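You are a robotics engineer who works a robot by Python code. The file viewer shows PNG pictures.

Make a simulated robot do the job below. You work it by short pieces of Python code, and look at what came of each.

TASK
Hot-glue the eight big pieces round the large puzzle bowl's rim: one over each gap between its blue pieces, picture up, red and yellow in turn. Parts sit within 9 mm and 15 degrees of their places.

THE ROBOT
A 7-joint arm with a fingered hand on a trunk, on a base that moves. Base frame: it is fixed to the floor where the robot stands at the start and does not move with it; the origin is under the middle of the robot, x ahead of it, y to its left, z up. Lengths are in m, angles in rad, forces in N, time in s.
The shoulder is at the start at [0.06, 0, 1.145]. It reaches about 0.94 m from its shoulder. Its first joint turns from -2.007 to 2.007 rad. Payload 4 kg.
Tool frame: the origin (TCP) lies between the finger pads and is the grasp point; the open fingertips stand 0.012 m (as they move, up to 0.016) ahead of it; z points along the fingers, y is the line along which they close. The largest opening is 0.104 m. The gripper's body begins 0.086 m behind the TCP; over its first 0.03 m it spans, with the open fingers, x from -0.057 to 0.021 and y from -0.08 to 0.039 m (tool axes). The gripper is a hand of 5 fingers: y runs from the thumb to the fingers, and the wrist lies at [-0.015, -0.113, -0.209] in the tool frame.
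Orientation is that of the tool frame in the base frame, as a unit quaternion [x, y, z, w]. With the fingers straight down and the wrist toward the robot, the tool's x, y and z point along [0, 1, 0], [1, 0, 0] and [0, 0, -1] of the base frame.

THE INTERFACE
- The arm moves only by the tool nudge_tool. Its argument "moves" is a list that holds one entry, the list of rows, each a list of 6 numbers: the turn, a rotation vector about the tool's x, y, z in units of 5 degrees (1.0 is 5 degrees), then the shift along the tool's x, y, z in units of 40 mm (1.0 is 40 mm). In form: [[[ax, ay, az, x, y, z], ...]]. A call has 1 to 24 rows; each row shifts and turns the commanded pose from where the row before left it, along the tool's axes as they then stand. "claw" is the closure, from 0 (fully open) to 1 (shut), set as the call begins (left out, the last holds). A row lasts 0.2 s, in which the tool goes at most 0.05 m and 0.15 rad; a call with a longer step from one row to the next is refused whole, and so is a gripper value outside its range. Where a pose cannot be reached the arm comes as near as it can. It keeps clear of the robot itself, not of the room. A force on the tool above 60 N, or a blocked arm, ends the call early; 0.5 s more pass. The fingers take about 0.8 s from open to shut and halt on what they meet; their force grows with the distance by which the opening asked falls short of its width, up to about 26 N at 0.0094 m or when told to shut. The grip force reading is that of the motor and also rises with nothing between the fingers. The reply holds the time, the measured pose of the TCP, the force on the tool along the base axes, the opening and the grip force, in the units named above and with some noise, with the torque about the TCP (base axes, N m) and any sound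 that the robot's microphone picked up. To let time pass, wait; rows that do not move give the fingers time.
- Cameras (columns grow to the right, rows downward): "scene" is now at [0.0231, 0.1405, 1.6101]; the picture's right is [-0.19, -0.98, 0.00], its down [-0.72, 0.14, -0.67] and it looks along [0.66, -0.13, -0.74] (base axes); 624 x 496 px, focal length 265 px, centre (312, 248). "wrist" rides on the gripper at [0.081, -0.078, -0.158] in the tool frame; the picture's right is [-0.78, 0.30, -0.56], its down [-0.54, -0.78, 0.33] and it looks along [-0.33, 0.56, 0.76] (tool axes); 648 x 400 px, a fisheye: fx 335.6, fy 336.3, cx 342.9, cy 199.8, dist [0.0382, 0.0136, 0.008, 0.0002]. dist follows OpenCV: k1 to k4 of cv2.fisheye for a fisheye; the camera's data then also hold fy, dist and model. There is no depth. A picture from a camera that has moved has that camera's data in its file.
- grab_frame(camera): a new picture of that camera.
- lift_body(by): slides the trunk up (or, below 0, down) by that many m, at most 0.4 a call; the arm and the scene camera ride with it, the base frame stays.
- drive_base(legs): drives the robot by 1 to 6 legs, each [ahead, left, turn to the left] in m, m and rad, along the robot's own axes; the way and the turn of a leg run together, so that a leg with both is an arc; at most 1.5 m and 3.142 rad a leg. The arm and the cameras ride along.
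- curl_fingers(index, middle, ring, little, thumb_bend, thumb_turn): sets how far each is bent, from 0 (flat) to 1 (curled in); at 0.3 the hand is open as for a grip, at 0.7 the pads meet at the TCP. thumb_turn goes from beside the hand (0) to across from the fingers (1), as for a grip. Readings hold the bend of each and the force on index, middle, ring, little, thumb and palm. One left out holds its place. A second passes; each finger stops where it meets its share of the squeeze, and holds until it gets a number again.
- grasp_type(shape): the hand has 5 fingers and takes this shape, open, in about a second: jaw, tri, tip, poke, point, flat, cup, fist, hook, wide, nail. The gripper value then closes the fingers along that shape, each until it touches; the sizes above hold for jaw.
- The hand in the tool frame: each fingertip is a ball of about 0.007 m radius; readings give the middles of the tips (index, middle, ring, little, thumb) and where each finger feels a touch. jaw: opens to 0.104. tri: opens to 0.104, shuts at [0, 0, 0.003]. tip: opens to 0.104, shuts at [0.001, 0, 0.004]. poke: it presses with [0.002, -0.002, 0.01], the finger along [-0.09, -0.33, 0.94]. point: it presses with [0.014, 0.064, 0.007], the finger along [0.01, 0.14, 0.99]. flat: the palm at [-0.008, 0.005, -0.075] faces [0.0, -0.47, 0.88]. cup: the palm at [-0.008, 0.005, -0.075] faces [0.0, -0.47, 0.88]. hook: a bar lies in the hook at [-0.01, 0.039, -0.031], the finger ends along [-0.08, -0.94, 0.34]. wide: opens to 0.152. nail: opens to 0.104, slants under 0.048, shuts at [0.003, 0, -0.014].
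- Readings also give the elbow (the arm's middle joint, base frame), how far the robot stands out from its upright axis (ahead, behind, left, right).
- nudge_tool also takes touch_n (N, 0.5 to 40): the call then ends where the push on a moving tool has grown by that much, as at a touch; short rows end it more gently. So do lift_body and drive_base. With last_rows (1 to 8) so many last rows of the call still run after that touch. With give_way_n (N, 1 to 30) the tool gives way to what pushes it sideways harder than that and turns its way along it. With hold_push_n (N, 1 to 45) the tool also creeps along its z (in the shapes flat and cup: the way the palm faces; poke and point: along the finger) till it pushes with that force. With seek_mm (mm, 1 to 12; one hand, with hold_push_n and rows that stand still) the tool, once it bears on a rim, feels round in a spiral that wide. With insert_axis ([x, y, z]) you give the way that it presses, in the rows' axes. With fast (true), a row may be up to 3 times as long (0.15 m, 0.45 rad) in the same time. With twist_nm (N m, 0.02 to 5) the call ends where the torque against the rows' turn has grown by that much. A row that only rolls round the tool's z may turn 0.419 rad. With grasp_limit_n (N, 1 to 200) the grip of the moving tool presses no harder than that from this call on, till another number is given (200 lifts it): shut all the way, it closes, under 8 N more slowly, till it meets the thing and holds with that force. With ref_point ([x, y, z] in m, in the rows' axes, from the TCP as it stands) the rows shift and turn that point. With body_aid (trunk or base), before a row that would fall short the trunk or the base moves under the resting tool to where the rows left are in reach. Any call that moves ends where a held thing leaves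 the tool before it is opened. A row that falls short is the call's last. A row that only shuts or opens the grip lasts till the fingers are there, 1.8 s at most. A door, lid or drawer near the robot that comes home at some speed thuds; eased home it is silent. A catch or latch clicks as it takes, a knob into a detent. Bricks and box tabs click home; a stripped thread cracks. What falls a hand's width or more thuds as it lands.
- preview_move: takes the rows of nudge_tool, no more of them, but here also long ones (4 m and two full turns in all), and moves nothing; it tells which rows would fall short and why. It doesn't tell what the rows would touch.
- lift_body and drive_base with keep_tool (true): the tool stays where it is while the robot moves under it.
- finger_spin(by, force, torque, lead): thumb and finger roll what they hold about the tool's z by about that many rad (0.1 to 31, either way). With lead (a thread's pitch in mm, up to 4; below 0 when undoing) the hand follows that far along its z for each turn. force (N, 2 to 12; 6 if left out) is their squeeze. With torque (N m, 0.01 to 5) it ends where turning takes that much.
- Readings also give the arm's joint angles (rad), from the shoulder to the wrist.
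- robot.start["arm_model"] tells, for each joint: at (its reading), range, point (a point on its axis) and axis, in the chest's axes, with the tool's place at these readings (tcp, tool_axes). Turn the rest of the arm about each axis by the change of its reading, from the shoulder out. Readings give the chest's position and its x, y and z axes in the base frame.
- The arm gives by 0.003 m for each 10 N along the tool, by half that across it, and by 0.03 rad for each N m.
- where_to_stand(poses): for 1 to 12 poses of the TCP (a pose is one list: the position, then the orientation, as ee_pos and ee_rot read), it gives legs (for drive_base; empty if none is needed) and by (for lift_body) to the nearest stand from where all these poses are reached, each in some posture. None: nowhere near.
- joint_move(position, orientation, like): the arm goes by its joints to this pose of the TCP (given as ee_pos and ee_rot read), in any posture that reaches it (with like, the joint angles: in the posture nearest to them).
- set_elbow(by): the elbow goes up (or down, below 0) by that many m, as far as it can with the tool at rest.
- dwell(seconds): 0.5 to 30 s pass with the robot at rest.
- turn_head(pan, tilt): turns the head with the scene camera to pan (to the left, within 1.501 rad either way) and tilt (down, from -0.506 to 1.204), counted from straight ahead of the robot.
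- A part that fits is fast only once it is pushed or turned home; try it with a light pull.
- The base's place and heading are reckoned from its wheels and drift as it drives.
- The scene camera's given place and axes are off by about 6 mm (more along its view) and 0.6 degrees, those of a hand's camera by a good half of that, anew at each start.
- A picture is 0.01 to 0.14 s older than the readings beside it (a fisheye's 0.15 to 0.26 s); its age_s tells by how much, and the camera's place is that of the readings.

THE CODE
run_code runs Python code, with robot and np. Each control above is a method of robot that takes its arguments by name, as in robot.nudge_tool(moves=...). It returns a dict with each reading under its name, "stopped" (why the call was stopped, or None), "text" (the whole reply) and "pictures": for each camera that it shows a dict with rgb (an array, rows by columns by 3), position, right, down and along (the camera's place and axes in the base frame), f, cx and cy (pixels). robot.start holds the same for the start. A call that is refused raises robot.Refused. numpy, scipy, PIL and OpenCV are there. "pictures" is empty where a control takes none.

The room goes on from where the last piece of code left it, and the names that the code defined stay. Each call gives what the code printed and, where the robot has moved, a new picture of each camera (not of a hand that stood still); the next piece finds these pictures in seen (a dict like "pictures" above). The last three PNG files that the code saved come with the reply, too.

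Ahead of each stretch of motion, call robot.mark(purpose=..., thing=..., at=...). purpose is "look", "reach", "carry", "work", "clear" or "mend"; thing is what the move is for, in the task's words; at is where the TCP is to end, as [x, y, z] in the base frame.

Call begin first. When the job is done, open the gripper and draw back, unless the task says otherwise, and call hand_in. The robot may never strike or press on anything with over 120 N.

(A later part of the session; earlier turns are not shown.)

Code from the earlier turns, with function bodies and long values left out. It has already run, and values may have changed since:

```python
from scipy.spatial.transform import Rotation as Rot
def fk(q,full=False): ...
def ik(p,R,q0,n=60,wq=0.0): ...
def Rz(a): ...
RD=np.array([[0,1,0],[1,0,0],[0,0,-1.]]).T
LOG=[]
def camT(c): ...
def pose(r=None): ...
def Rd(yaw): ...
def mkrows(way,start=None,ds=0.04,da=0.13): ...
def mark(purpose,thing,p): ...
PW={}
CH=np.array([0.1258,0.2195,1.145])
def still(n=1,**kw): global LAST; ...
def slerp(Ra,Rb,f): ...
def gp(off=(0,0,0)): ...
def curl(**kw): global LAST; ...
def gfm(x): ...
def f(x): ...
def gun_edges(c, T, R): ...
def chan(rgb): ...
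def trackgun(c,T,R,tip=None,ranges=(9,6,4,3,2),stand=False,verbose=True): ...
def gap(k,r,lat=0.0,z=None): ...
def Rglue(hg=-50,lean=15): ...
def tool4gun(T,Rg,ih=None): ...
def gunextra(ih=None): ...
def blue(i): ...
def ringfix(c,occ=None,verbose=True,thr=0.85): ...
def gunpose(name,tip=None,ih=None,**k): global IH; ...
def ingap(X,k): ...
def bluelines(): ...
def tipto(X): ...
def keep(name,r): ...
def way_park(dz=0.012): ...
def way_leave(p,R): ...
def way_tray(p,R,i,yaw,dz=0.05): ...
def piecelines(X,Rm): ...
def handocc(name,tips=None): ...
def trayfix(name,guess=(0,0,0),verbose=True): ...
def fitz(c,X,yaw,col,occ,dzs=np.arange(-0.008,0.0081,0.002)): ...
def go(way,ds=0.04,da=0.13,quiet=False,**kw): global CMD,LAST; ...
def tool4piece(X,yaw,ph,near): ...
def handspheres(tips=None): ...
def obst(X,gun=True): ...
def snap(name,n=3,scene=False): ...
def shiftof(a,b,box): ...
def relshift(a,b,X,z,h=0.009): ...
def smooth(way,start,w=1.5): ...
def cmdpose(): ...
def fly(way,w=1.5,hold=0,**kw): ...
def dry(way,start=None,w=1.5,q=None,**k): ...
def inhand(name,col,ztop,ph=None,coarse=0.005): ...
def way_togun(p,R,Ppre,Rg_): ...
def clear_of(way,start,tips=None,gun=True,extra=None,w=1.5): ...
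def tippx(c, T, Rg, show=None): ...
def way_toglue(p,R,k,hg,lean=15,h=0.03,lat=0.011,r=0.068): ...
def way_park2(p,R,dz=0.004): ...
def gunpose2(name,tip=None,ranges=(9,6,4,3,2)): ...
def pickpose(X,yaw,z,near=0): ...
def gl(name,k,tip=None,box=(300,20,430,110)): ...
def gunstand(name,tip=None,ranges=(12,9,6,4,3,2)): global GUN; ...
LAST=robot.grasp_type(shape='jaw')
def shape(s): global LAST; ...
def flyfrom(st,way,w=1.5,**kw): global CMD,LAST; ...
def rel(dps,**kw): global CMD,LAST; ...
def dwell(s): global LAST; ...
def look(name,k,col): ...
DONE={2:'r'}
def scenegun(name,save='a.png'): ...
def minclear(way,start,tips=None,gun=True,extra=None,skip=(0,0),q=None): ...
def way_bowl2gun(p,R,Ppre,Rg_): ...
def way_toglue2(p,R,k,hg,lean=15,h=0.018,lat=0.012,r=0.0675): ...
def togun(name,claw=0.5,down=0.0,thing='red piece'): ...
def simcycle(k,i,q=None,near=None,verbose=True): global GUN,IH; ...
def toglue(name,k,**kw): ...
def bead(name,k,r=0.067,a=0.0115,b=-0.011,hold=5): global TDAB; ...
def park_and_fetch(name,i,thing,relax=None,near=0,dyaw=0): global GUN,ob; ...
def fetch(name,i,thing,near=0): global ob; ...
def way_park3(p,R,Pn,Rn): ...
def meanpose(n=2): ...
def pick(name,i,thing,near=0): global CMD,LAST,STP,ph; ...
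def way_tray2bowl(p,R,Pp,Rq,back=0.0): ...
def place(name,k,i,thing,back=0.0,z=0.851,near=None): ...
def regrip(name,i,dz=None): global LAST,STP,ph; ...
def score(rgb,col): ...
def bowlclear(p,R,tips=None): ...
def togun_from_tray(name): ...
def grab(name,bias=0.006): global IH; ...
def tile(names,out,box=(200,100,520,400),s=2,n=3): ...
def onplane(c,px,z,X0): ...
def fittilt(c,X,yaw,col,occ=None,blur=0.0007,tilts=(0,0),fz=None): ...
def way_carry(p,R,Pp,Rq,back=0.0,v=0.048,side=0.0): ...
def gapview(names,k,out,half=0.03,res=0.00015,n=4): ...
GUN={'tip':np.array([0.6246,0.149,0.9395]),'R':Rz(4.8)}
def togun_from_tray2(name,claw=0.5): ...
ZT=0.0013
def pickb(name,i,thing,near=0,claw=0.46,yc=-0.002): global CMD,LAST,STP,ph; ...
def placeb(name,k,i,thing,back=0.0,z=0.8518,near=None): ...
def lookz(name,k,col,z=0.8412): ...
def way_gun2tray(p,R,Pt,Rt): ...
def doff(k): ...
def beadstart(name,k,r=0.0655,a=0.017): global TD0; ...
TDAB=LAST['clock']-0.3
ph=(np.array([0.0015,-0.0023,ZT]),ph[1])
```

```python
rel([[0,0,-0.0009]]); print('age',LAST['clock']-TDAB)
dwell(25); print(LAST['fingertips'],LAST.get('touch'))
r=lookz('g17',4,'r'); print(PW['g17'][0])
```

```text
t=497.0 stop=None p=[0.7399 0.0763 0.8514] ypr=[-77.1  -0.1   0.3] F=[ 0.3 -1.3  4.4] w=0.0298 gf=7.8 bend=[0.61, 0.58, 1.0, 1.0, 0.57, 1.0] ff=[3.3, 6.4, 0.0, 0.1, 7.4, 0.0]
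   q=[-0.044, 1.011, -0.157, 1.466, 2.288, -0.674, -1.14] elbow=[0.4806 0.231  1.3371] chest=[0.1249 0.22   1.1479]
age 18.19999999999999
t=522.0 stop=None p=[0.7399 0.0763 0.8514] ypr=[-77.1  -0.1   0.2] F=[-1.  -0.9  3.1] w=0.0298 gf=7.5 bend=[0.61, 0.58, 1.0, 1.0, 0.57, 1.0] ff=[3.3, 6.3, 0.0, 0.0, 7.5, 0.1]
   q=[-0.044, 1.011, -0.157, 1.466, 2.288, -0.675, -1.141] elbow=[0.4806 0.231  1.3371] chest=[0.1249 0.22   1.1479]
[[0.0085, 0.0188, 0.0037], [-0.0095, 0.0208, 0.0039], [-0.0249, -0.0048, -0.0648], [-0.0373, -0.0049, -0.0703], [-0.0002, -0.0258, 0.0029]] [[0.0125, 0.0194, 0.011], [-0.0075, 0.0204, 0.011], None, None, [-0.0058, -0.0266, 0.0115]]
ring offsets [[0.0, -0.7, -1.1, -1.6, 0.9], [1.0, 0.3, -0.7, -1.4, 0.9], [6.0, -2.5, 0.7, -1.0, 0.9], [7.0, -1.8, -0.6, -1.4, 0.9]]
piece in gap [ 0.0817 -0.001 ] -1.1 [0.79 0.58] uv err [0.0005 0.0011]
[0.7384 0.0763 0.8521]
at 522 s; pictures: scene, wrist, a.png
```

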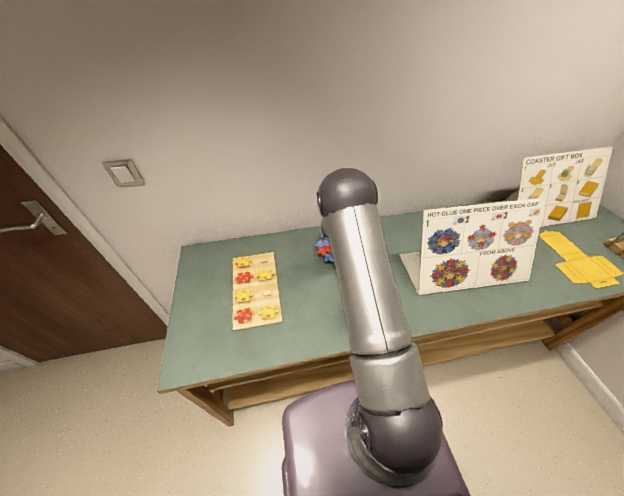

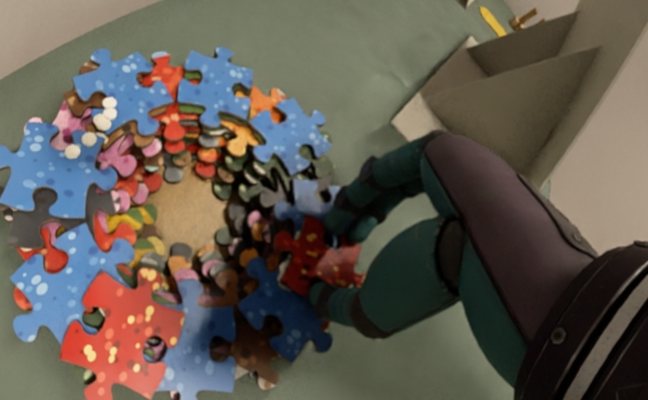

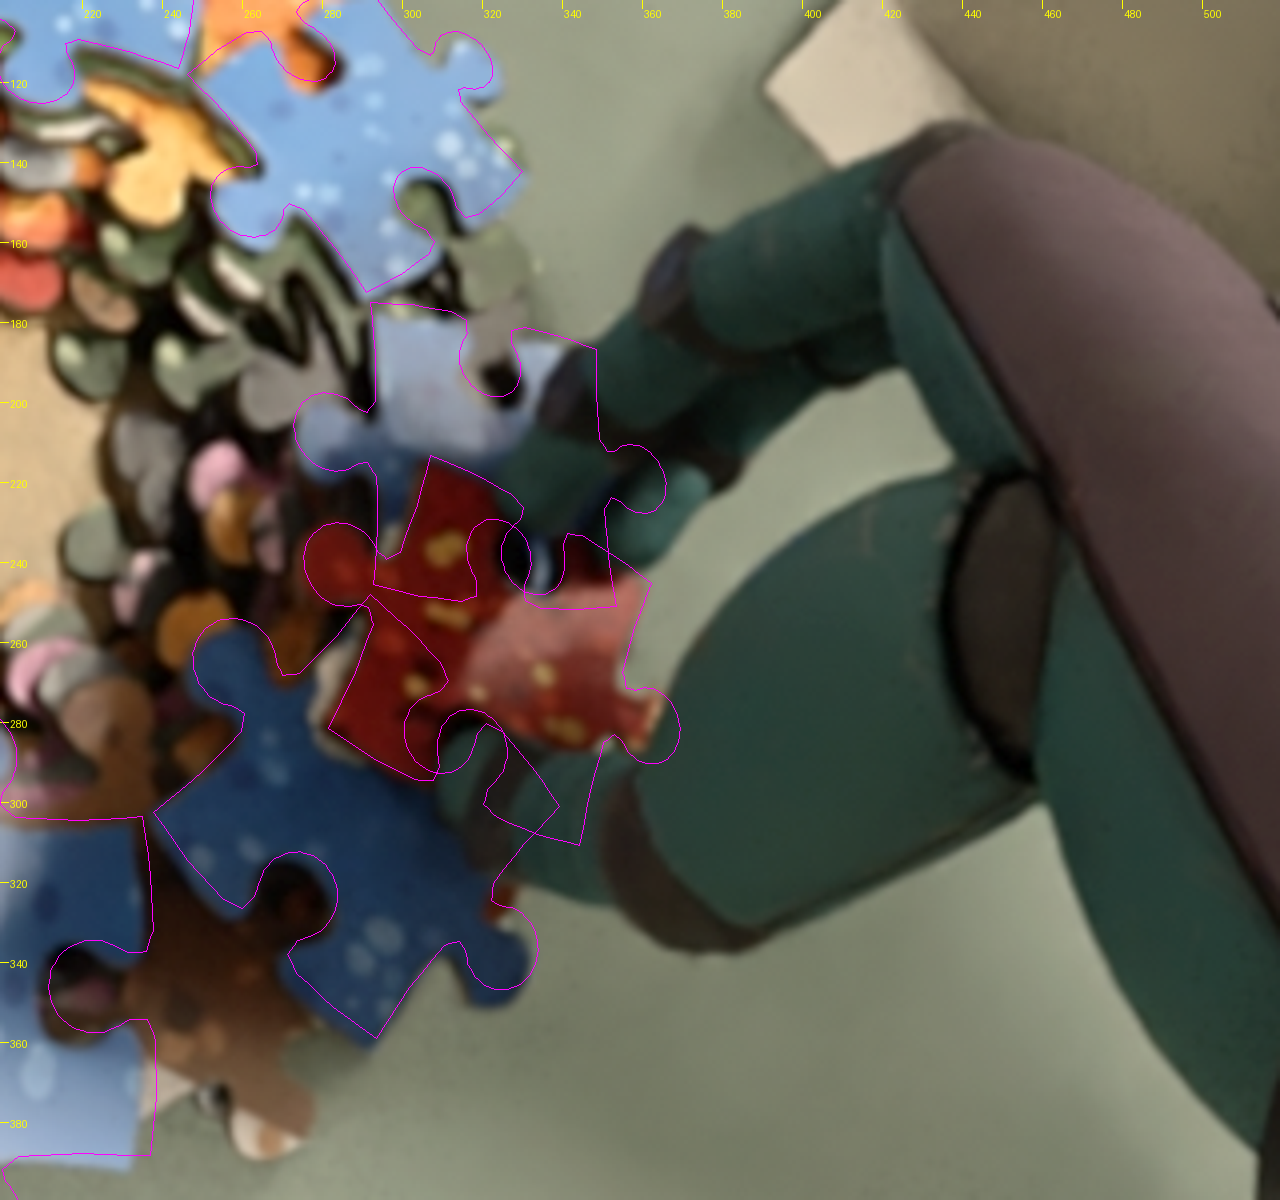

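```python
def pulltest(name,k,col,up=0.0055):
    mark('work',{'r':'red piece','y':'yellow piece'}[col],pose()[0]+[0,0,up])
    rel([[0,0,up/3]]*3+[[0,0,0]]*4); print(LAST['fingertips'],LAST.get('touch'))
    r=lookz(name,k,col); print(PW[name][0]); return r
r=pulltest('g18',4,'r')
tile(['g17','g18'],'b.png',box=(0,30,420,400),s=2.2,n=2)
```

```text
t=523.5 stop=None p=[0.7382 0.0777 0.8557] ypr=[-77.   -0.2   0.3] F=[ 1.4  0.6 -1.5] w=0.0288 gf=7.3 bend=[0.66, 0.57, 1.0, 1.0, 0.58, 1.0] ff=[0.0, 6.5, 0.1, 0.0, 5.7, 0.0]
   q=[-0.044, 0.998, -0.157, 1.477, 2.285, -0.674, -1.141] elbow=[0.4779 0.2303 1.3384] chest=[0.1255 0.2201 1.1478]
[[0.0075, 0.0146, 0.0019], [-0.008, 0.0236, 0.0047], [-0.0249, -0.0048, -0.0648], [-0.0373, -0.0049, -0.0703], [-0.0007, -0.024, 0.0023]] [None, [-0.0066, 0.0212, 0.0115], None, None, [-0.0044, -0.0248, 0.0111]]
ring offsets [[0.0, 0.6, -0.4, -1.0, 0.9], [1.0, 1.8, -0.2, -1.3, 0.9], [6.0, -0.5, 0.1, -0.4, 1.0], [7.0, -0.2, -0.1, -0.7, 0.9]]
piece in gap [0.0811 0.001 ] 0.4 [0.73 0.6 ] uv err [ 0.0016 -0.0006]
[0.7392 0.0776 0.8559]
at 524 s; pictures: scene, wrist, a.png, b.png
```

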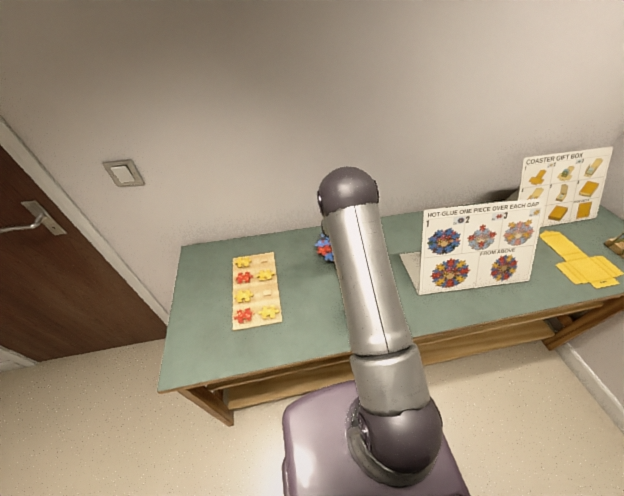

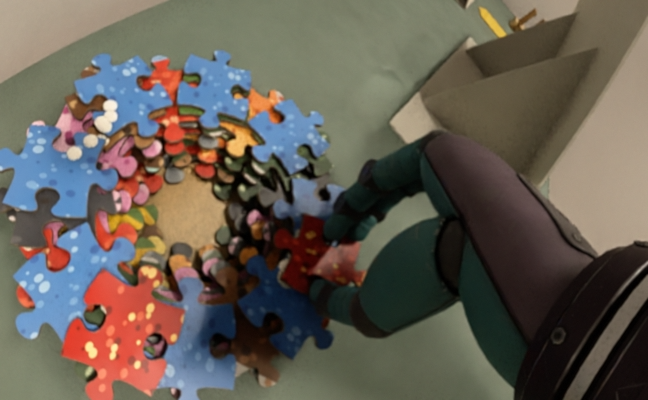

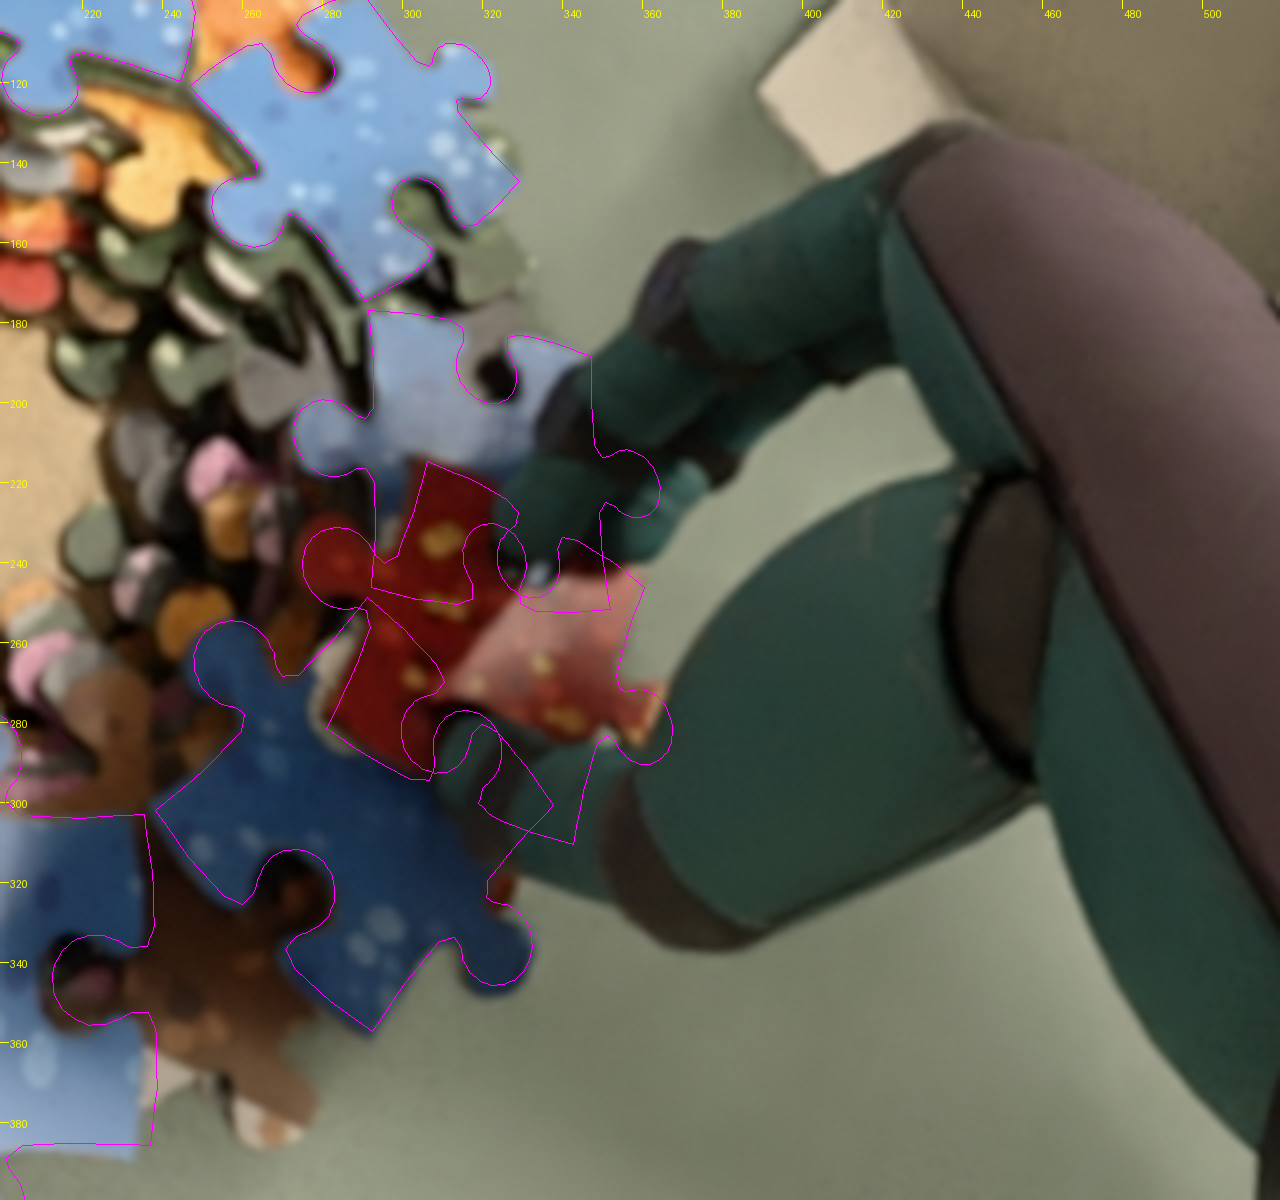

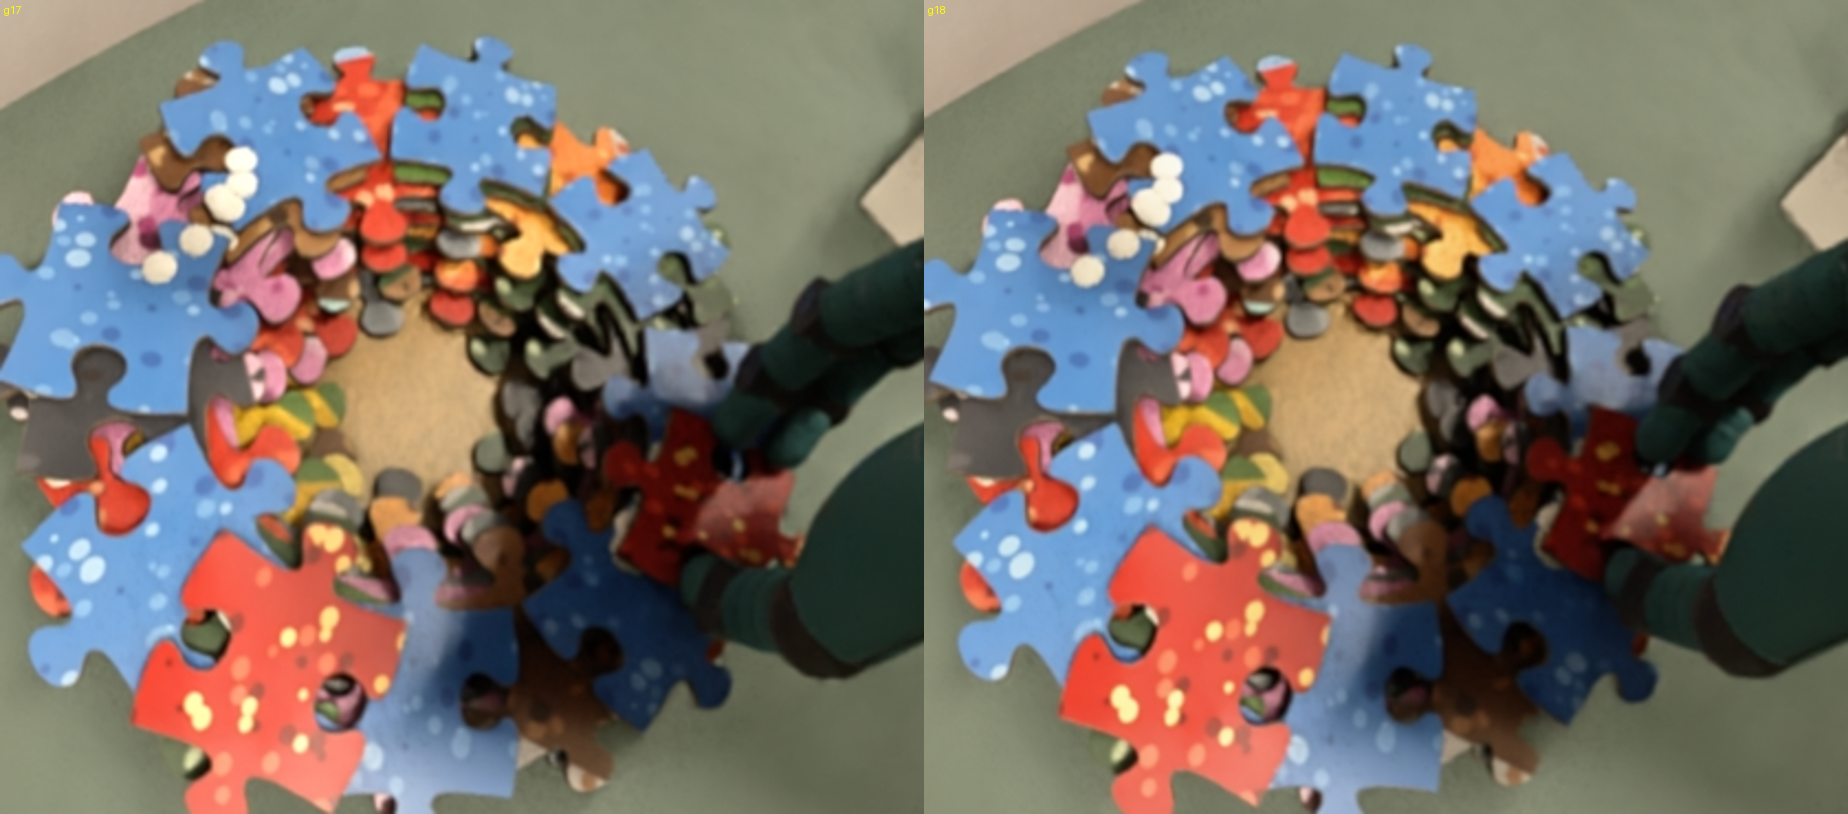

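```python
DONE[4]='r'
snap('g19',3,scene=True); T_,h_=scenegun('g19'); print(GUN)
GUN={'tip':T_+[0.002,0.0006,0],'R':Rz(h_-0.8)}
Ppre,Rg_=gp((0.005,-0.07,0.02)); st=cmdpose()
w=way_bowl2gun(st[0]-[0,0,0.003],st[1],Ppre,Rg_); q=minclear(w,st,skip=(4,0)); print((fk(q,True)[2][3]+CH).round(2))
rows=mkrows(smooth(w,st,1.5),start=st,ds=1,da=9); print(len(rows)); print(robot.preview_move(moves=[rows[:24]])['text'])
print([ (j['range']) for j in robot.start['arm_model']['joints']] if 'joints' in robot.start['arm_model'] else robot.start['arm_model'])
```

```text
scene gun tip [0.622  0.1253 0.9395] h 2.2 handle [0.4976 0.1204] score 98.0
{'tip': array([0.6293, 0.1519, 0.9395]), 'R': array([[ 0.9981, -0.0619,  0.    ],
       [ 0.0619,  0.9981,  0.    ],
       [ 0.    ,  0.    ,  1.    ]])}
   rows 21 {'table': (57, 20), 'card': (60, 13), 'bowl': (25, 4), 'gun': (41, 20)} ik 0.0594 dq [1.9 2.2 2.4 0.5 1.4 2.3 1.3] q [ 1.71  2.69  2.27  1.62  1.83 -1.77 -2.98]
[0.16 0.07 0.83]
21
would fall short: row 16, 17, 18, 19, 20, 21 (row 16: the arm would meet the robot's body; short by 0.004 m and 0.017 rad; another posture of the arm reaches the last pose; with body_aid the robot looks for a place from which the rows are in reach)
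fingertips at the last pose, as now bent (base frame): [[0.514, -0.08, 0.9], [0.526, -0.084, 0.886], [0.484, -0.149, 0.882], [0.485, -0.158, 0.872], [0.479, -0.074, 0.885]]
{'at': [-1.39085, 0.73967, -0.76882, 1.27933, 0.00541, 0.83322, 0.88122], 'range': [[-1.95477, 1.95477], [-0.31416, 2.70526], [-2.56563, 2.56563], [0.03491, 2.6529], [-2.86234, 2.86234], [-2.00713, 2.00713], [-3.00197, 3.00197]], 'point': [[0.0591, -0.0024, -0.0998], [0.059, -0.0026, 0.0002], [0.0716, 0.0669, 0.0779], [0.101, 0.2289, 0.2593], [0.1885, 0.293, 0.2313], [0.3744, 0.4292, 0.1718], [0.4166, 0.4295, 0.116]], 'axis': [[0.0009, 0.0023, -1.0], [-0.9839, 0.179, -0.0005], [0.12, 0.6615, 0.7403], [-0.6148, 0.635, -0.4678], [0.7811, 0.5723, -0.2498], [-0.6154, 0.6378, -0.4632], [0.6035, 0.0033, -0.7973]], 'slides': [False, False, False, False, False, False, False], 'tcp': [0.4883, 0.4451, -0.0371], 'tool_axes': [[-0.0003, 1.0, 0.0039], [1.0, 0.0003, 0.0022], [0.0022, 0.0039, -1.0]]}
at 524 s; pictures: scene, wrist, a.png
```

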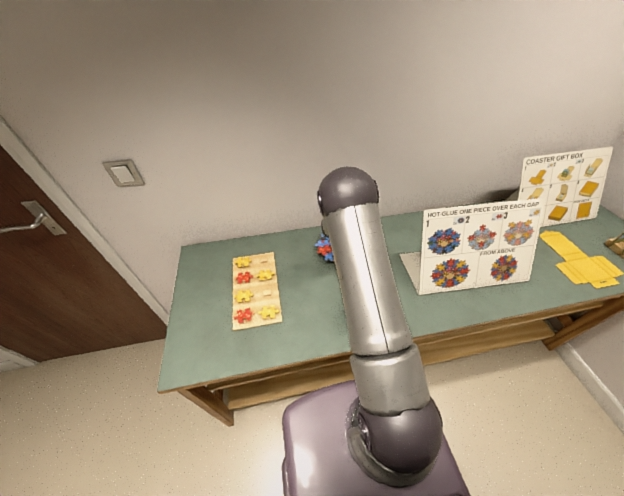

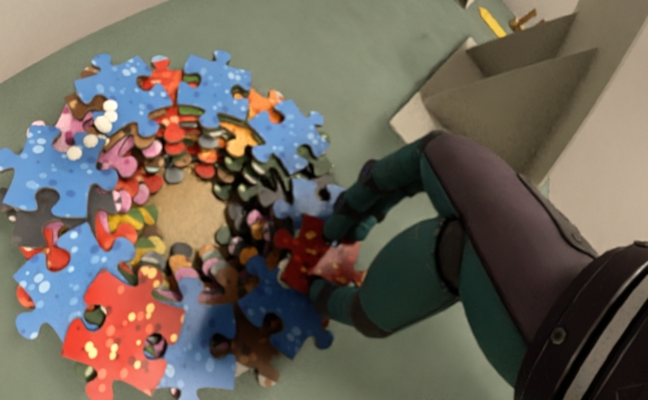

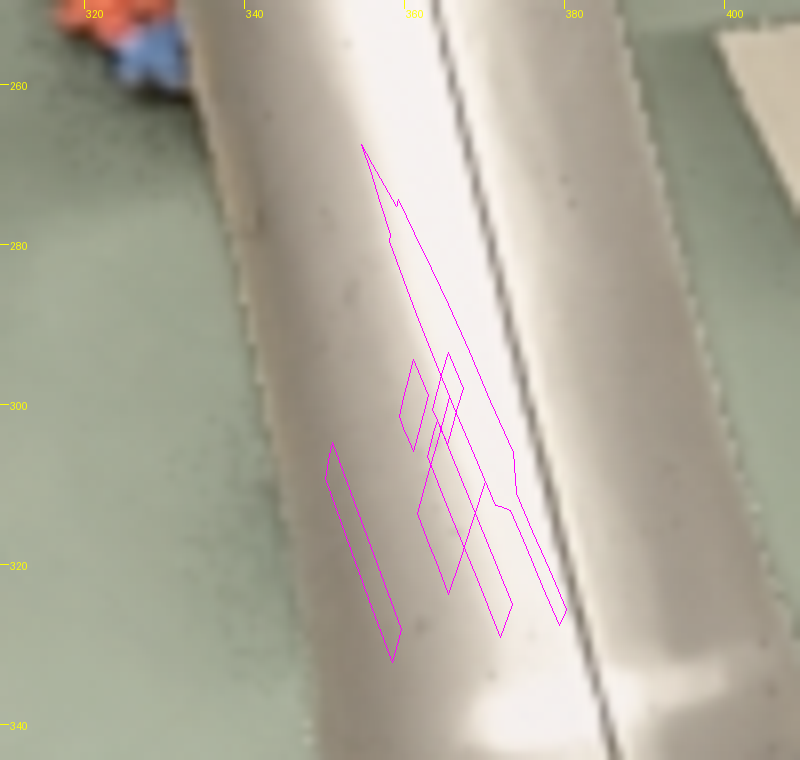

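```python
GUN={'tip':np.array([0.6293,0.1519,0.9395]),'R':Rz(3.5)}
T_,h_=scenegun('g12b'); GUN={'tip':T_+[0.002,0.0006,0],'R':Rz(h_-0.8)}
Ppre,Rg_=gp((0.005,-0.07,0.02)); st=cmdpose()
def way_bowl2gun2(p,R,Ppre,Rg_,y1=-25,P1=(0.765,0.11,0.94),f1=0.05,y2=0,f2=0.45,P2=(0.68,0.06,1.0)):
    return [(p+[0,0,0.001],R,1,1,2),(p+[0,0,0.035],R,0.02),(P1,slerp(Rd(y1),Rg_,f1),0.045,0.145),(P2,slerp(Rd(y2),Rg_,f2),0.045,0.145),((0.55,0.03,0.94),slerp(Rd(y2),Rg_,0.9),0.044,0.145),(Ppre,Rg_,0.025)]
def prev(w,st):
    path=smooth(w,st,1.5); idx=np.unique(np.round(np.linspace(0,len(path)-1,min(24,len(path)))).astype(int))
    t=robot.preview_move(moves=[mkrows([path[i] for i in idx],start=st,ds=1,da=9)])['text']; print('   PREV',t.split('\n')[0][:260]); return t
for y1,f1,y2 in [(-45,0.1,-20),(-35,0.1,0),(-25,0.05,0),(-10,0.05,0),(-45,0.3,-40)]:
    print(y1,f1,y2); w=way_bowl2gun2(st[0]-[0,0,0.003],st[1],Ppre,Rg_,y1=y1,f1=f1,y2=y2); q=minclear(w,st,skip=(4,0)); prev(w,st)
```

```text
scene gun tip [0.6297 0.1504 0.9395] h 5.3 handle [0.5057 0.1388] score 229.8
-45 0.1 -20
   rows 23 {'table': (57, 22), 'card': (53, 17), 'bowl': (24, 4), 'gun': (41, 22)} ik 0.0592 dq [1.7 2.1 2.5 0.3 1.1 1.9 1.4] q [ 1.65  2.69  2.28  1.62  1.82 -1.76 -2.98]
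   PREV would fall short: row 17, 18, 19, 20, 21, 22, 23 (row 17: the arm would meet the robot's body; short by 0.011 m and 0.052 rad; another posture of the arm reaches the last pose; with body_aid the robot looks for a place from which the rows are in reach)
-35 0.1 0
   rows 24 {'table': (57, 23), 'card': (52, 18), 'bowl': (23, 4), 'gun': (41, 23)} ik 0.0592 dq [1.7 2.1 2.2 0.2 1.4 2.  1.5] q [ 1.65  2.69  2.28  1.62  1.82 -1.76 -2.98]
   PREV would fall short: row 17, 18, 19, 20, 21, 22, 23, 24 (row 17: the arm would meet the robot's body; short by 0.011 m and 0.052 rad; another posture of the arm reaches the last pose; with body_aid the robot looks for a place from which the rows are in reach)
-25 0.05 0
   rows 24 {'table': (57, 23), 'card': (52, 18), 'bowl': (24, 4), 'gun': (41, 23)} ik 0.0592 dq [1.7 2.2 2.3 0.2 1.4 2.1 1.5] q [ 1.65  2.69  2.28  1.62  1.82 -1.76 -2.98]
   PREV would fall short: row 17, 18, 19, 20, 21, 22, 23, 24 (row 17: the arm would meet the robot's body; short by 0.007 m and 0.035 rad; another posture of the arm reaches the last pose; with body_aid the robot looks for a place from which the rows are in reach)
-10 0.05 0
   rows 25 {'table': (57, 24), 'card': (52, 19), 'bowl': (24, 4), 'gun': (41, 24)} ik 0.0592 dq [1.5 2.  2.2 0.2 1.2 1.9 1.5] q [ 1.65  2.69  2.28  1.62  1.82 -1.76 -2.98]
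   PREV would fall short: row 17, 18, 19, 20, 21, 22, 23, 24 (row 17: the arm would meet the robot's body; short by 0.011 m and 0.052 rad; another posture of the arm reaches the last pose; with body_aid the robot looks for a place from which the rows are in reach)
-45 0.3 -40
   rows 22 {'table': (57, 21), 'card': (55, 16), 'bowl': (25, 4), 'gun': (41, 21)} ik 0.0592 dq [1.6 2.2 2.1 0.3 1.2 2.2 1.3] q [ 1.65  2.69  2.28  1.62  1.82 -1.76 -2.98]
   PREV would fall short: row 17, 18, 19, 20, 21, 22 (row 17: the arm would meet the robot's body; short by 0.02 m and 0.105 rad; another posture of the arm reaches the last pose; with body_aid the robot looks for a place from which the rows are in reach)
at 524 s; pictures: scene, wrist, a.png
```

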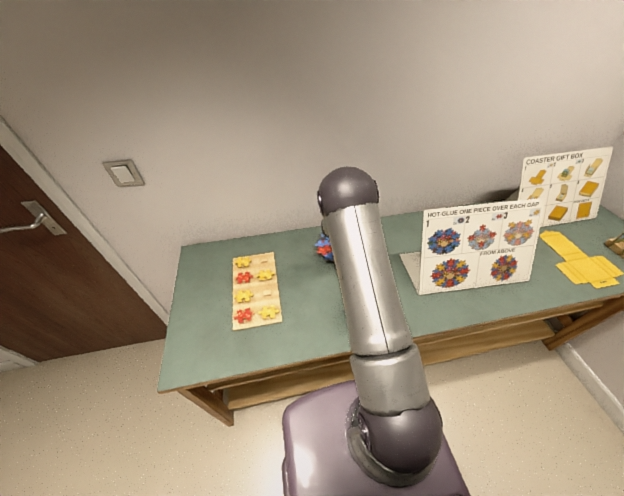

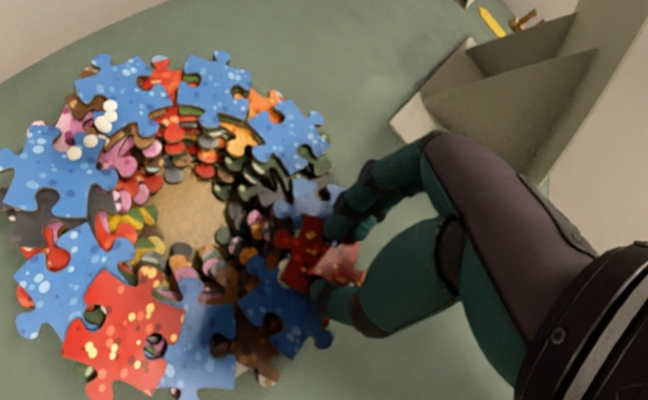

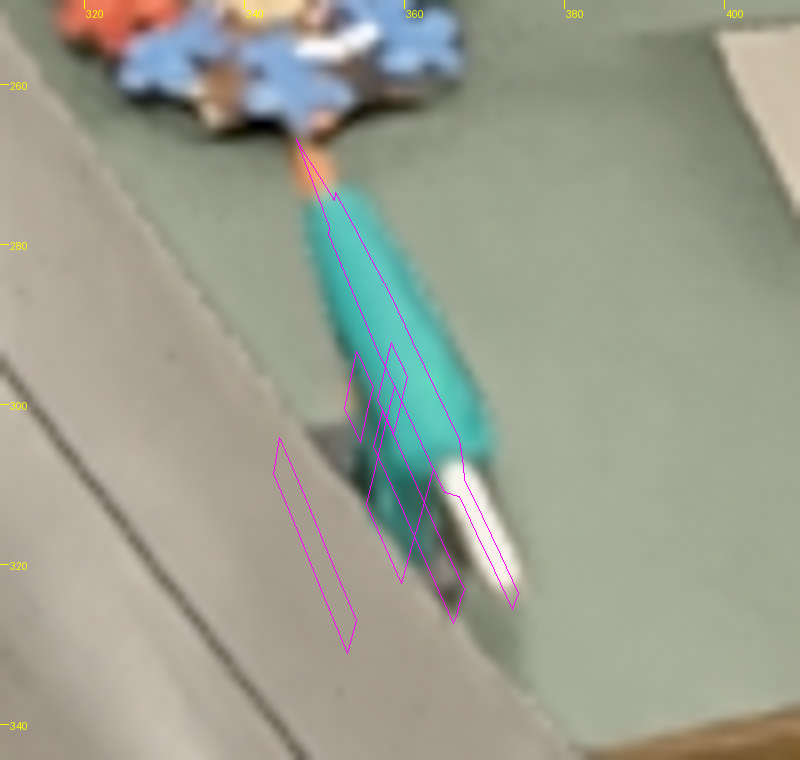

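```python
qn=np.array(LAST['joint angles']); p,R=st
qa,_=ik(p+[0,0,0.04]-CH,R,qn)
qg=np.array([1.515,1.471,0.658,1.555,0.487,1.218,-1.25]); qg,_=ik(Ppre-CH,Rg_,qg)
qv,_=ik(np.array([0.55,0.03,0.94])-CH,slerp(Rd(0),Rg_,0.9),qg)
qb=qv.copy()
for f in np.linspace(0,1,12): qb,_=ik(np.array([0.55,0.03,0.94])*(1-f)+np.array([0.68,0.06,1.0])*f-CH,slerp(Rd(0),Rg_,0.9-0.45*f),qb)
print(qa.round(2),qb.round(2),qv.round(2),qg.round(2))
def jpath(qs,n=8):
    out=[]
    for q0,q1 in zip(qs[:-1],qs[1:]):
        for f in np.arange(1,n+1)/n:
            P_,R_=fk(q0+(q1-q0)*f)[:2]; out.append((P_+CH,R_))
    return out
for nm,qs in (('b',[qa,qb]),('v',[qa,qv])):
    print(nm)
    for P_,R_ in jpath(qs): print(P_.round(3),Rot.from_matrix(R_@RD.T).as_euler('ZYX',degrees=True).round(0))
```

```text
[-0.03  0.91 -0.13  1.49  2.31 -0.74 -1.21] [ 1.18  0.89  0.76  1.61  0.51  0.67 -0.98] [ 1.48  1.3   0.72  1.52  0.52  1.19 -1.15] [ 1.51  1.46  0.67  1.57  0.5   1.2  -1.24]
b
[0.765 0.058 0.892] [-68.   1.   6.]
[0.786 0.049 0.895] [-58.   1.  12.]
[0.799 0.049 0.904] [-48.   1.  18.]
[0.801 0.054 0.92 ] [-37.   1.  24.]
[0.79  0.061 0.94 ] [-27.  -1.  29.]
[0.766 0.066 0.962] [-16.  -2.  32.]
[0.729 0.066 0.983] [-5. -4. 34.]
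[0.68 0.06 1.  ] [ 5. -4. 34.]
v
[0.76  0.045 0.865] [-67.   3.   6.]
[0.771 0.029 0.84 ] [-57.   6.  13.]
[0.768 0.027 0.827] [-45.   9.  22.]
[0.753 0.032 0.829] [-34.  10.  33.]
[0.725 0.039 0.846] [-22.   8.  44.]
[0.681 0.042 0.874] [-12.   4.  54.]
[0.623 0.04  0.908] [-2. -2. 62.]
[0.55 0.03 0.94] [ 7. -9. 67.]
at 524 s; pictures: none, as the robot has not moved
```

```python
def way_bowl2gun3(p,R,Ppre,Rg_,q0=None,lift=0.04):
    q0=np.array(LAST['joint angles']) if q0 is None else q0
    qa,_=ik(p+[0,0,lift]-CH,R,q0); J=jpath([qa,qb],6)
    return [(p+[0,0,0.001],R,1,1,2),(p+[0,0,lift-0.005],R,0.02)]+[(np.r_[P_[:2],max(P_[2],p[2]+lift+0.006*(j+1))],R_,0.045,0.145) for j,(P_,R_) in enumerate(J)]+[((0.55,0.03,0.94),slerp(Rd(0),Rg_,0.9),0.044,0.145),(Ppre,Rg_,0.025)]
w=way_bowl2gun3(st[0]-[0,0,0.003],st[1],Ppre,Rg_); q=minclear(w,st,skip=(4,0)); prev(w,st)
```

```text
rows 23 {'table': (57, 22), 'card': (52, 17), 'bowl': (25, 4), 'gun': (41, 22)} ik 0.0592 dq [1.8 2.5 2.7 0.1 1.9 2.6 2.1] q [ 1.65  2.69  2.28  1.62  1.82 -1.76 -2.98]
   PREV every row is in reach
at 524 s; pictures: scene, wrist
```

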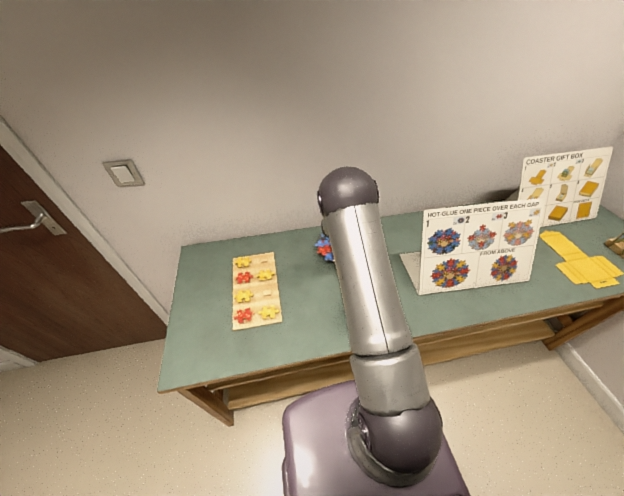

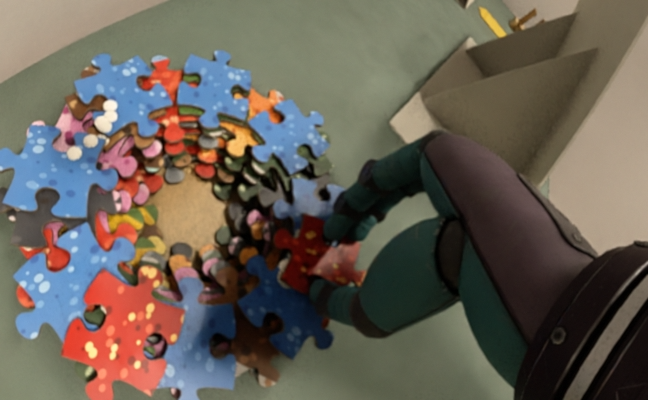

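```python
def track(way,start,q=None,sub=2,show=False):
    q=np.array(LAST['joint angles']) if q is None else q; pp=start; Q=[q]; worst=0
    for p_,R_ in smooth(way,start,1.5):
        for f_ in np.arange(1,sub+1)/sub:
            q,e=ik(pp[0]+(p_-pp[0])*f_-CH,slerp(pp[1],R_,f_),q); worst=max(worst,e)
        pp=(p_,R_); Q.append(q)
        if show: print(p_.round(3),q.round(2),(fk(q,True)[2][3]+CH).round(2))
    return np.array(Q),worst
def Rypr(y,p_,r): return Rot.from_euler('ZYX',[y,p_,r],degrees=True).as_matrix()@RD
def wayvia(p,R,Ppre,Rg_,V):
    return [(p+[0,0,0.001],R,1,1,2),(p+[0,0,0.03],R,0.02)]+[(np.array(v[:3]),Rypr(*v[3:]),0.045,0.145) for v in V]+[((0.55,0.03,0.94),slerp(Rd(0),Rg_,0.9),0.044,0.145),(Ppre,Rg_,0.025)]
p0,R0=st[0]-[0,0,0.003],st[1]
def isok(w):
    path=smooth(w,st,1.5); idx=np.unique(np.round(np.linspace(0,len(path)-1,min(24,len(path)))).astype(int))
    return robot.preview_move(moves=[mkrows([path[i] for i in idx],start=st,ds=1,da=9)])['text'].startswith('every')
import time; t0=time.time()
for pit in (0,-10,-20,10):
  for rol in (10,25,40):
    for yw in (-55,-30):
        V=[(0.79,0.07,0.93,yw,pit,rol),(0.70,0.06,1.0,0,-4+pit/2,36)]
        w=wayvia(p0,R0,Ppre,Rg_,V); Q,e=track(w,st); print(pit,rol,yw,len(Q)-1,Q[-1].round(1),round(e,3),isok(w))
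print(time.time()-t0)
```

```text
0 10 -55 22 [ 1.6  2.7  2.3  1.6  1.8 -1.8 -3. ] 0.059 False
0 10 -30 23 [ 1.6  2.7  2.3  1.6  1.8 -1.8 -3. ] 0.059 False
0 25 -55 23 [ 0.7  1.3 -0.4  1.6  1.4  1.9 -1.7] 0.0 True
0 25 -30 22 [ 1.6  2.7  2.3  1.6  1.8 -1.8 -3. ] 0.059 True
0 40 -55 24 [ 0.6  1.4 -0.5  1.6  1.5  2.  -1.7] 0.0 True
0 40 -30 23 [ 0.8  1.3 -0.2  1.6  1.3  1.7 -1.7] 0.0 True
-10 10 -55 23 [ 0.6  1.4 -0.5  1.6  1.5  2.  -1.7] 0.0 True
-10 10 -30 23 [ 0.6  1.4 -0.5  1.6  1.5  2.  -1.7] 0.0 True
-10 25 -55 23 [ 0.6  1.4 -0.5  1.6  1.5  2.  -1.7] 0.0 True
-10 25 -30 23 [ 0.6  1.4 -0.5  1.6  1.5  2.  -1.7] 0.0 True
-10 40 -55 24 [ 0.6  1.4 -0.5  1.6  1.5  2.  -1.7] 0.0 True
-10 40 -30 23 [ 0.6  1.4 -0.5  1.6  1.5  2.  -1.7] 0.0 True
-20 10 -55 24 [ 1.9  2.2  1.5  1.6 -0.7  1.3 -0.4] 0.0 True
-20 10 -30 24 [ 0.6  1.4 -0.5  1.6  1.5  2.  -1.7] 0.0 True
-20 25 -55 24 [ 0.6  1.4 -0.5  1.6  1.5  2.  -1.7] 0.0 True
-20 25 -30 24 [ 0.6  1.4 -0.5  1.6  1.5  2.  -1.7] 0.0 True
-20 40 -55 25 [ 0.6  1.4 -0.5  1.6  1.5  2.  -1.7] 0.039 True
-20 40 -30 24 [ 0.6  1.4 -0.5  1.6  1.5  2.  -1.7] 0.0 True
10 10 -55 22 [ 1.6  2.7  2.3  1.6  1.8 -1.8 -3. ] 0.059 False
10 10 -30 23 [ 1.6  2.7  2.3  1.6  1.8 -1.8 -3. ] 0.059 False
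10 25 -55 23 [ 1.6  2.7  2.3  1.6  1.8 -1.8 -3. ] 0.059 False
10 25 -30 22 [ 1.6  2.7  2.3  1.6  1.8 -1.8 -3. ] 0.059 False
10 40 -55 24 [ 1.   1.3 -0.   1.6  1.2  1.6 -1.6] 0.0 True
10 40 -30 23 [ 1.6  2.7  2.3  1.6  1.8 -1.8 -3. ] 0.059 False
22.841376543045044
at 524 s; pictures: scene, wrist
```

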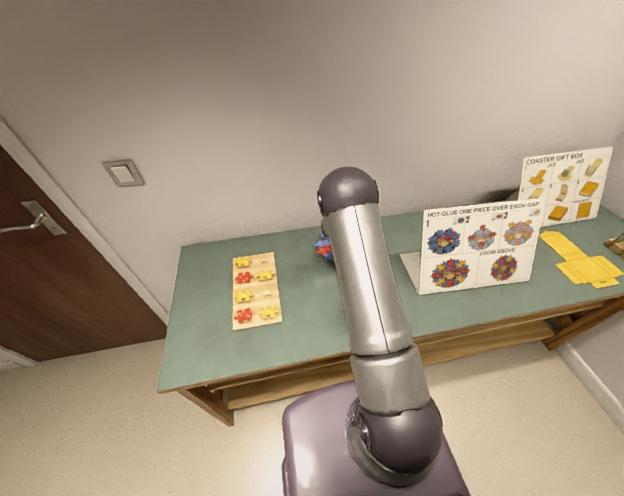

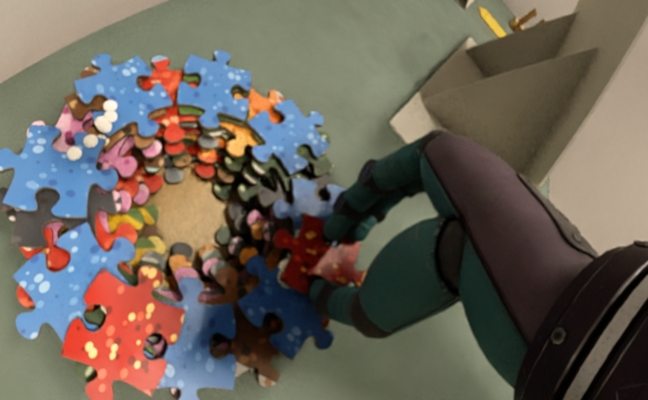

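```python
V=[(0.785,0.07,0.93,-45,-8,28),(0.70,0.06,1.0,0,-8,36)]
w=wayvia(p0,R0,Ppre,Rg_,V); Q,e=track(w,st,show=True); minclear(w,st,skip=(4,0)); print(isok(w))
for j in (97,98,99,153,154,158): print(LOG[j]['joint angles'])
```

```text
[0.738 0.078 0.855] [-0.04  1.   -0.15  1.47  2.29 -0.69 -1.15] [0.48 0.23 1.33]
[0.738 0.078 0.854] [-0.04  1.   -0.15  1.47  2.29 -0.68 -1.15] [0.48 0.23 1.33]
[0.738 0.078 0.861] [-0.04  0.99 -0.15  1.47  2.29 -0.69 -1.16] [0.48 0.23 1.34]
[0.739 0.078 0.877] [-0.03  0.95 -0.15  1.49  2.29 -0.69 -1.18] [0.47 0.23 1.35]
[0.745 0.077 0.889] [-0.04  0.9  -0.17  1.55  2.23 -0.58 -1.15] [0.46 0.23 1.36]
[0.754 0.075 0.898] [-0.07  0.87 -0.25  1.63  2.12 -0.37 -1.07] [0.45 0.23 1.37]
[0.762 0.074 0.907] [-0.18  0.88 -0.46  1.69  1.97 -0.11 -0.89] [0.45 0.26 1.37]
[0.771 0.072 0.916] [-0.43  1.06 -0.89  1.73  2.12  0.31 -0.82] [0.46 0.34 1.32]
[0.779 0.071 0.925] [-0.45  1.15 -1.    1.75  2.33  0.55 -0.99] [0.47 0.35 1.29]
[0.778 0.069 0.935] [-0.4   1.16 -1.03  1.77  2.39  0.74 -1.1 ] [0.48 0.34 1.29]
[0.764 0.068 0.947] [-0.34  1.14 -1.04  1.79  2.32  0.93 -1.17] [0.48 0.32 1.29]
[0.749 0.066 0.96 ] [-0.27  1.12 -1.05  1.78  2.23  1.1  -1.23] [0.49 0.3  1.3 ]
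[0.734 0.064 0.972] [-0.19  1.1  -1.06  1.75  2.14  1.26 -1.29] [0.49 0.28 1.3 ]
[0.719 0.062 0.984] [-0.12  1.1  -1.06  1.71  2.06  1.41 -1.34] [0.49 0.25 1.3 ]
[0.702 0.06  0.994] [-0.05  1.1  -1.06  1.66  1.98  1.55 -1.38] [0.5  0.23 1.3 ]
[0.672 0.054 0.989] [ 0.05  1.13 -1.02  1.64  1.93  1.7  -1.43] [0.5  0.2  1.29]
[0.635 0.047 0.974] [ 0.17  1.19 -0.96  1.62  1.89  1.86 -1.48] [0.51 0.16 1.28]
[0.598 0.04  0.959] [ 0.33  1.21 -0.82  1.59  1.77  1.93 -1.54] [0.5  0.11 1.27]
[0.563 0.034 0.944] [ 0.51  1.22 -0.62  1.55  1.59  1.93 -1.58] [0.47 0.05 1.27]
[0.542 0.04  0.928] [ 0.55  1.28 -0.6   1.54  1.56  1.98 -1.62] [0.47 0.04 1.24]
[0.53  0.055 0.911] [ 0.57  1.33 -0.55  1.56  1.54  1.98 -1.66] [0.47 0.03 1.23]
[0.52  0.067 0.896] [ 0.59  1.37 -0.52  1.56  1.52  1.98 -1.7 ] [0.47 0.03 1.22]
[0.516 0.072 0.89 ] [ 0.59  1.38 -0.51  1.57  1.52  1.99 -1.72] [0.47 0.03 1.21]
   rows 23 {'table': (57, 22), 'card': (49, 17), 'bowl': (23, 4), 'gun': (41, 22)} ik 0.0001 dq [1.2 0.8 2.1 0.4 1.  2.  0.9] q [ 0.59  1.39 -0.51  1.57  1.52  1.99 -1.72]
True
[0.435, 1.049, 0.421, 1.468, -0.356, 0.096, -0.218]
[1.799, 1.766, 1.038, 1.593, -0.077, 1.105, -0.841]
[1.799, 1.766, 1.038, 1.595, -0.077, 1.105, -0.841]
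[-0.942, 1.131, -0.632, 1.424, 0.459, 0.22, 0.421]
[1.62, 1.571, 0.803, 1.573, 0.307, 1.145, -1.124]
[1.314, 1.21, 0.82, 1.878, 1.152, 0.503, 0.182]
at 524 s; pictures: scene, wrist
```

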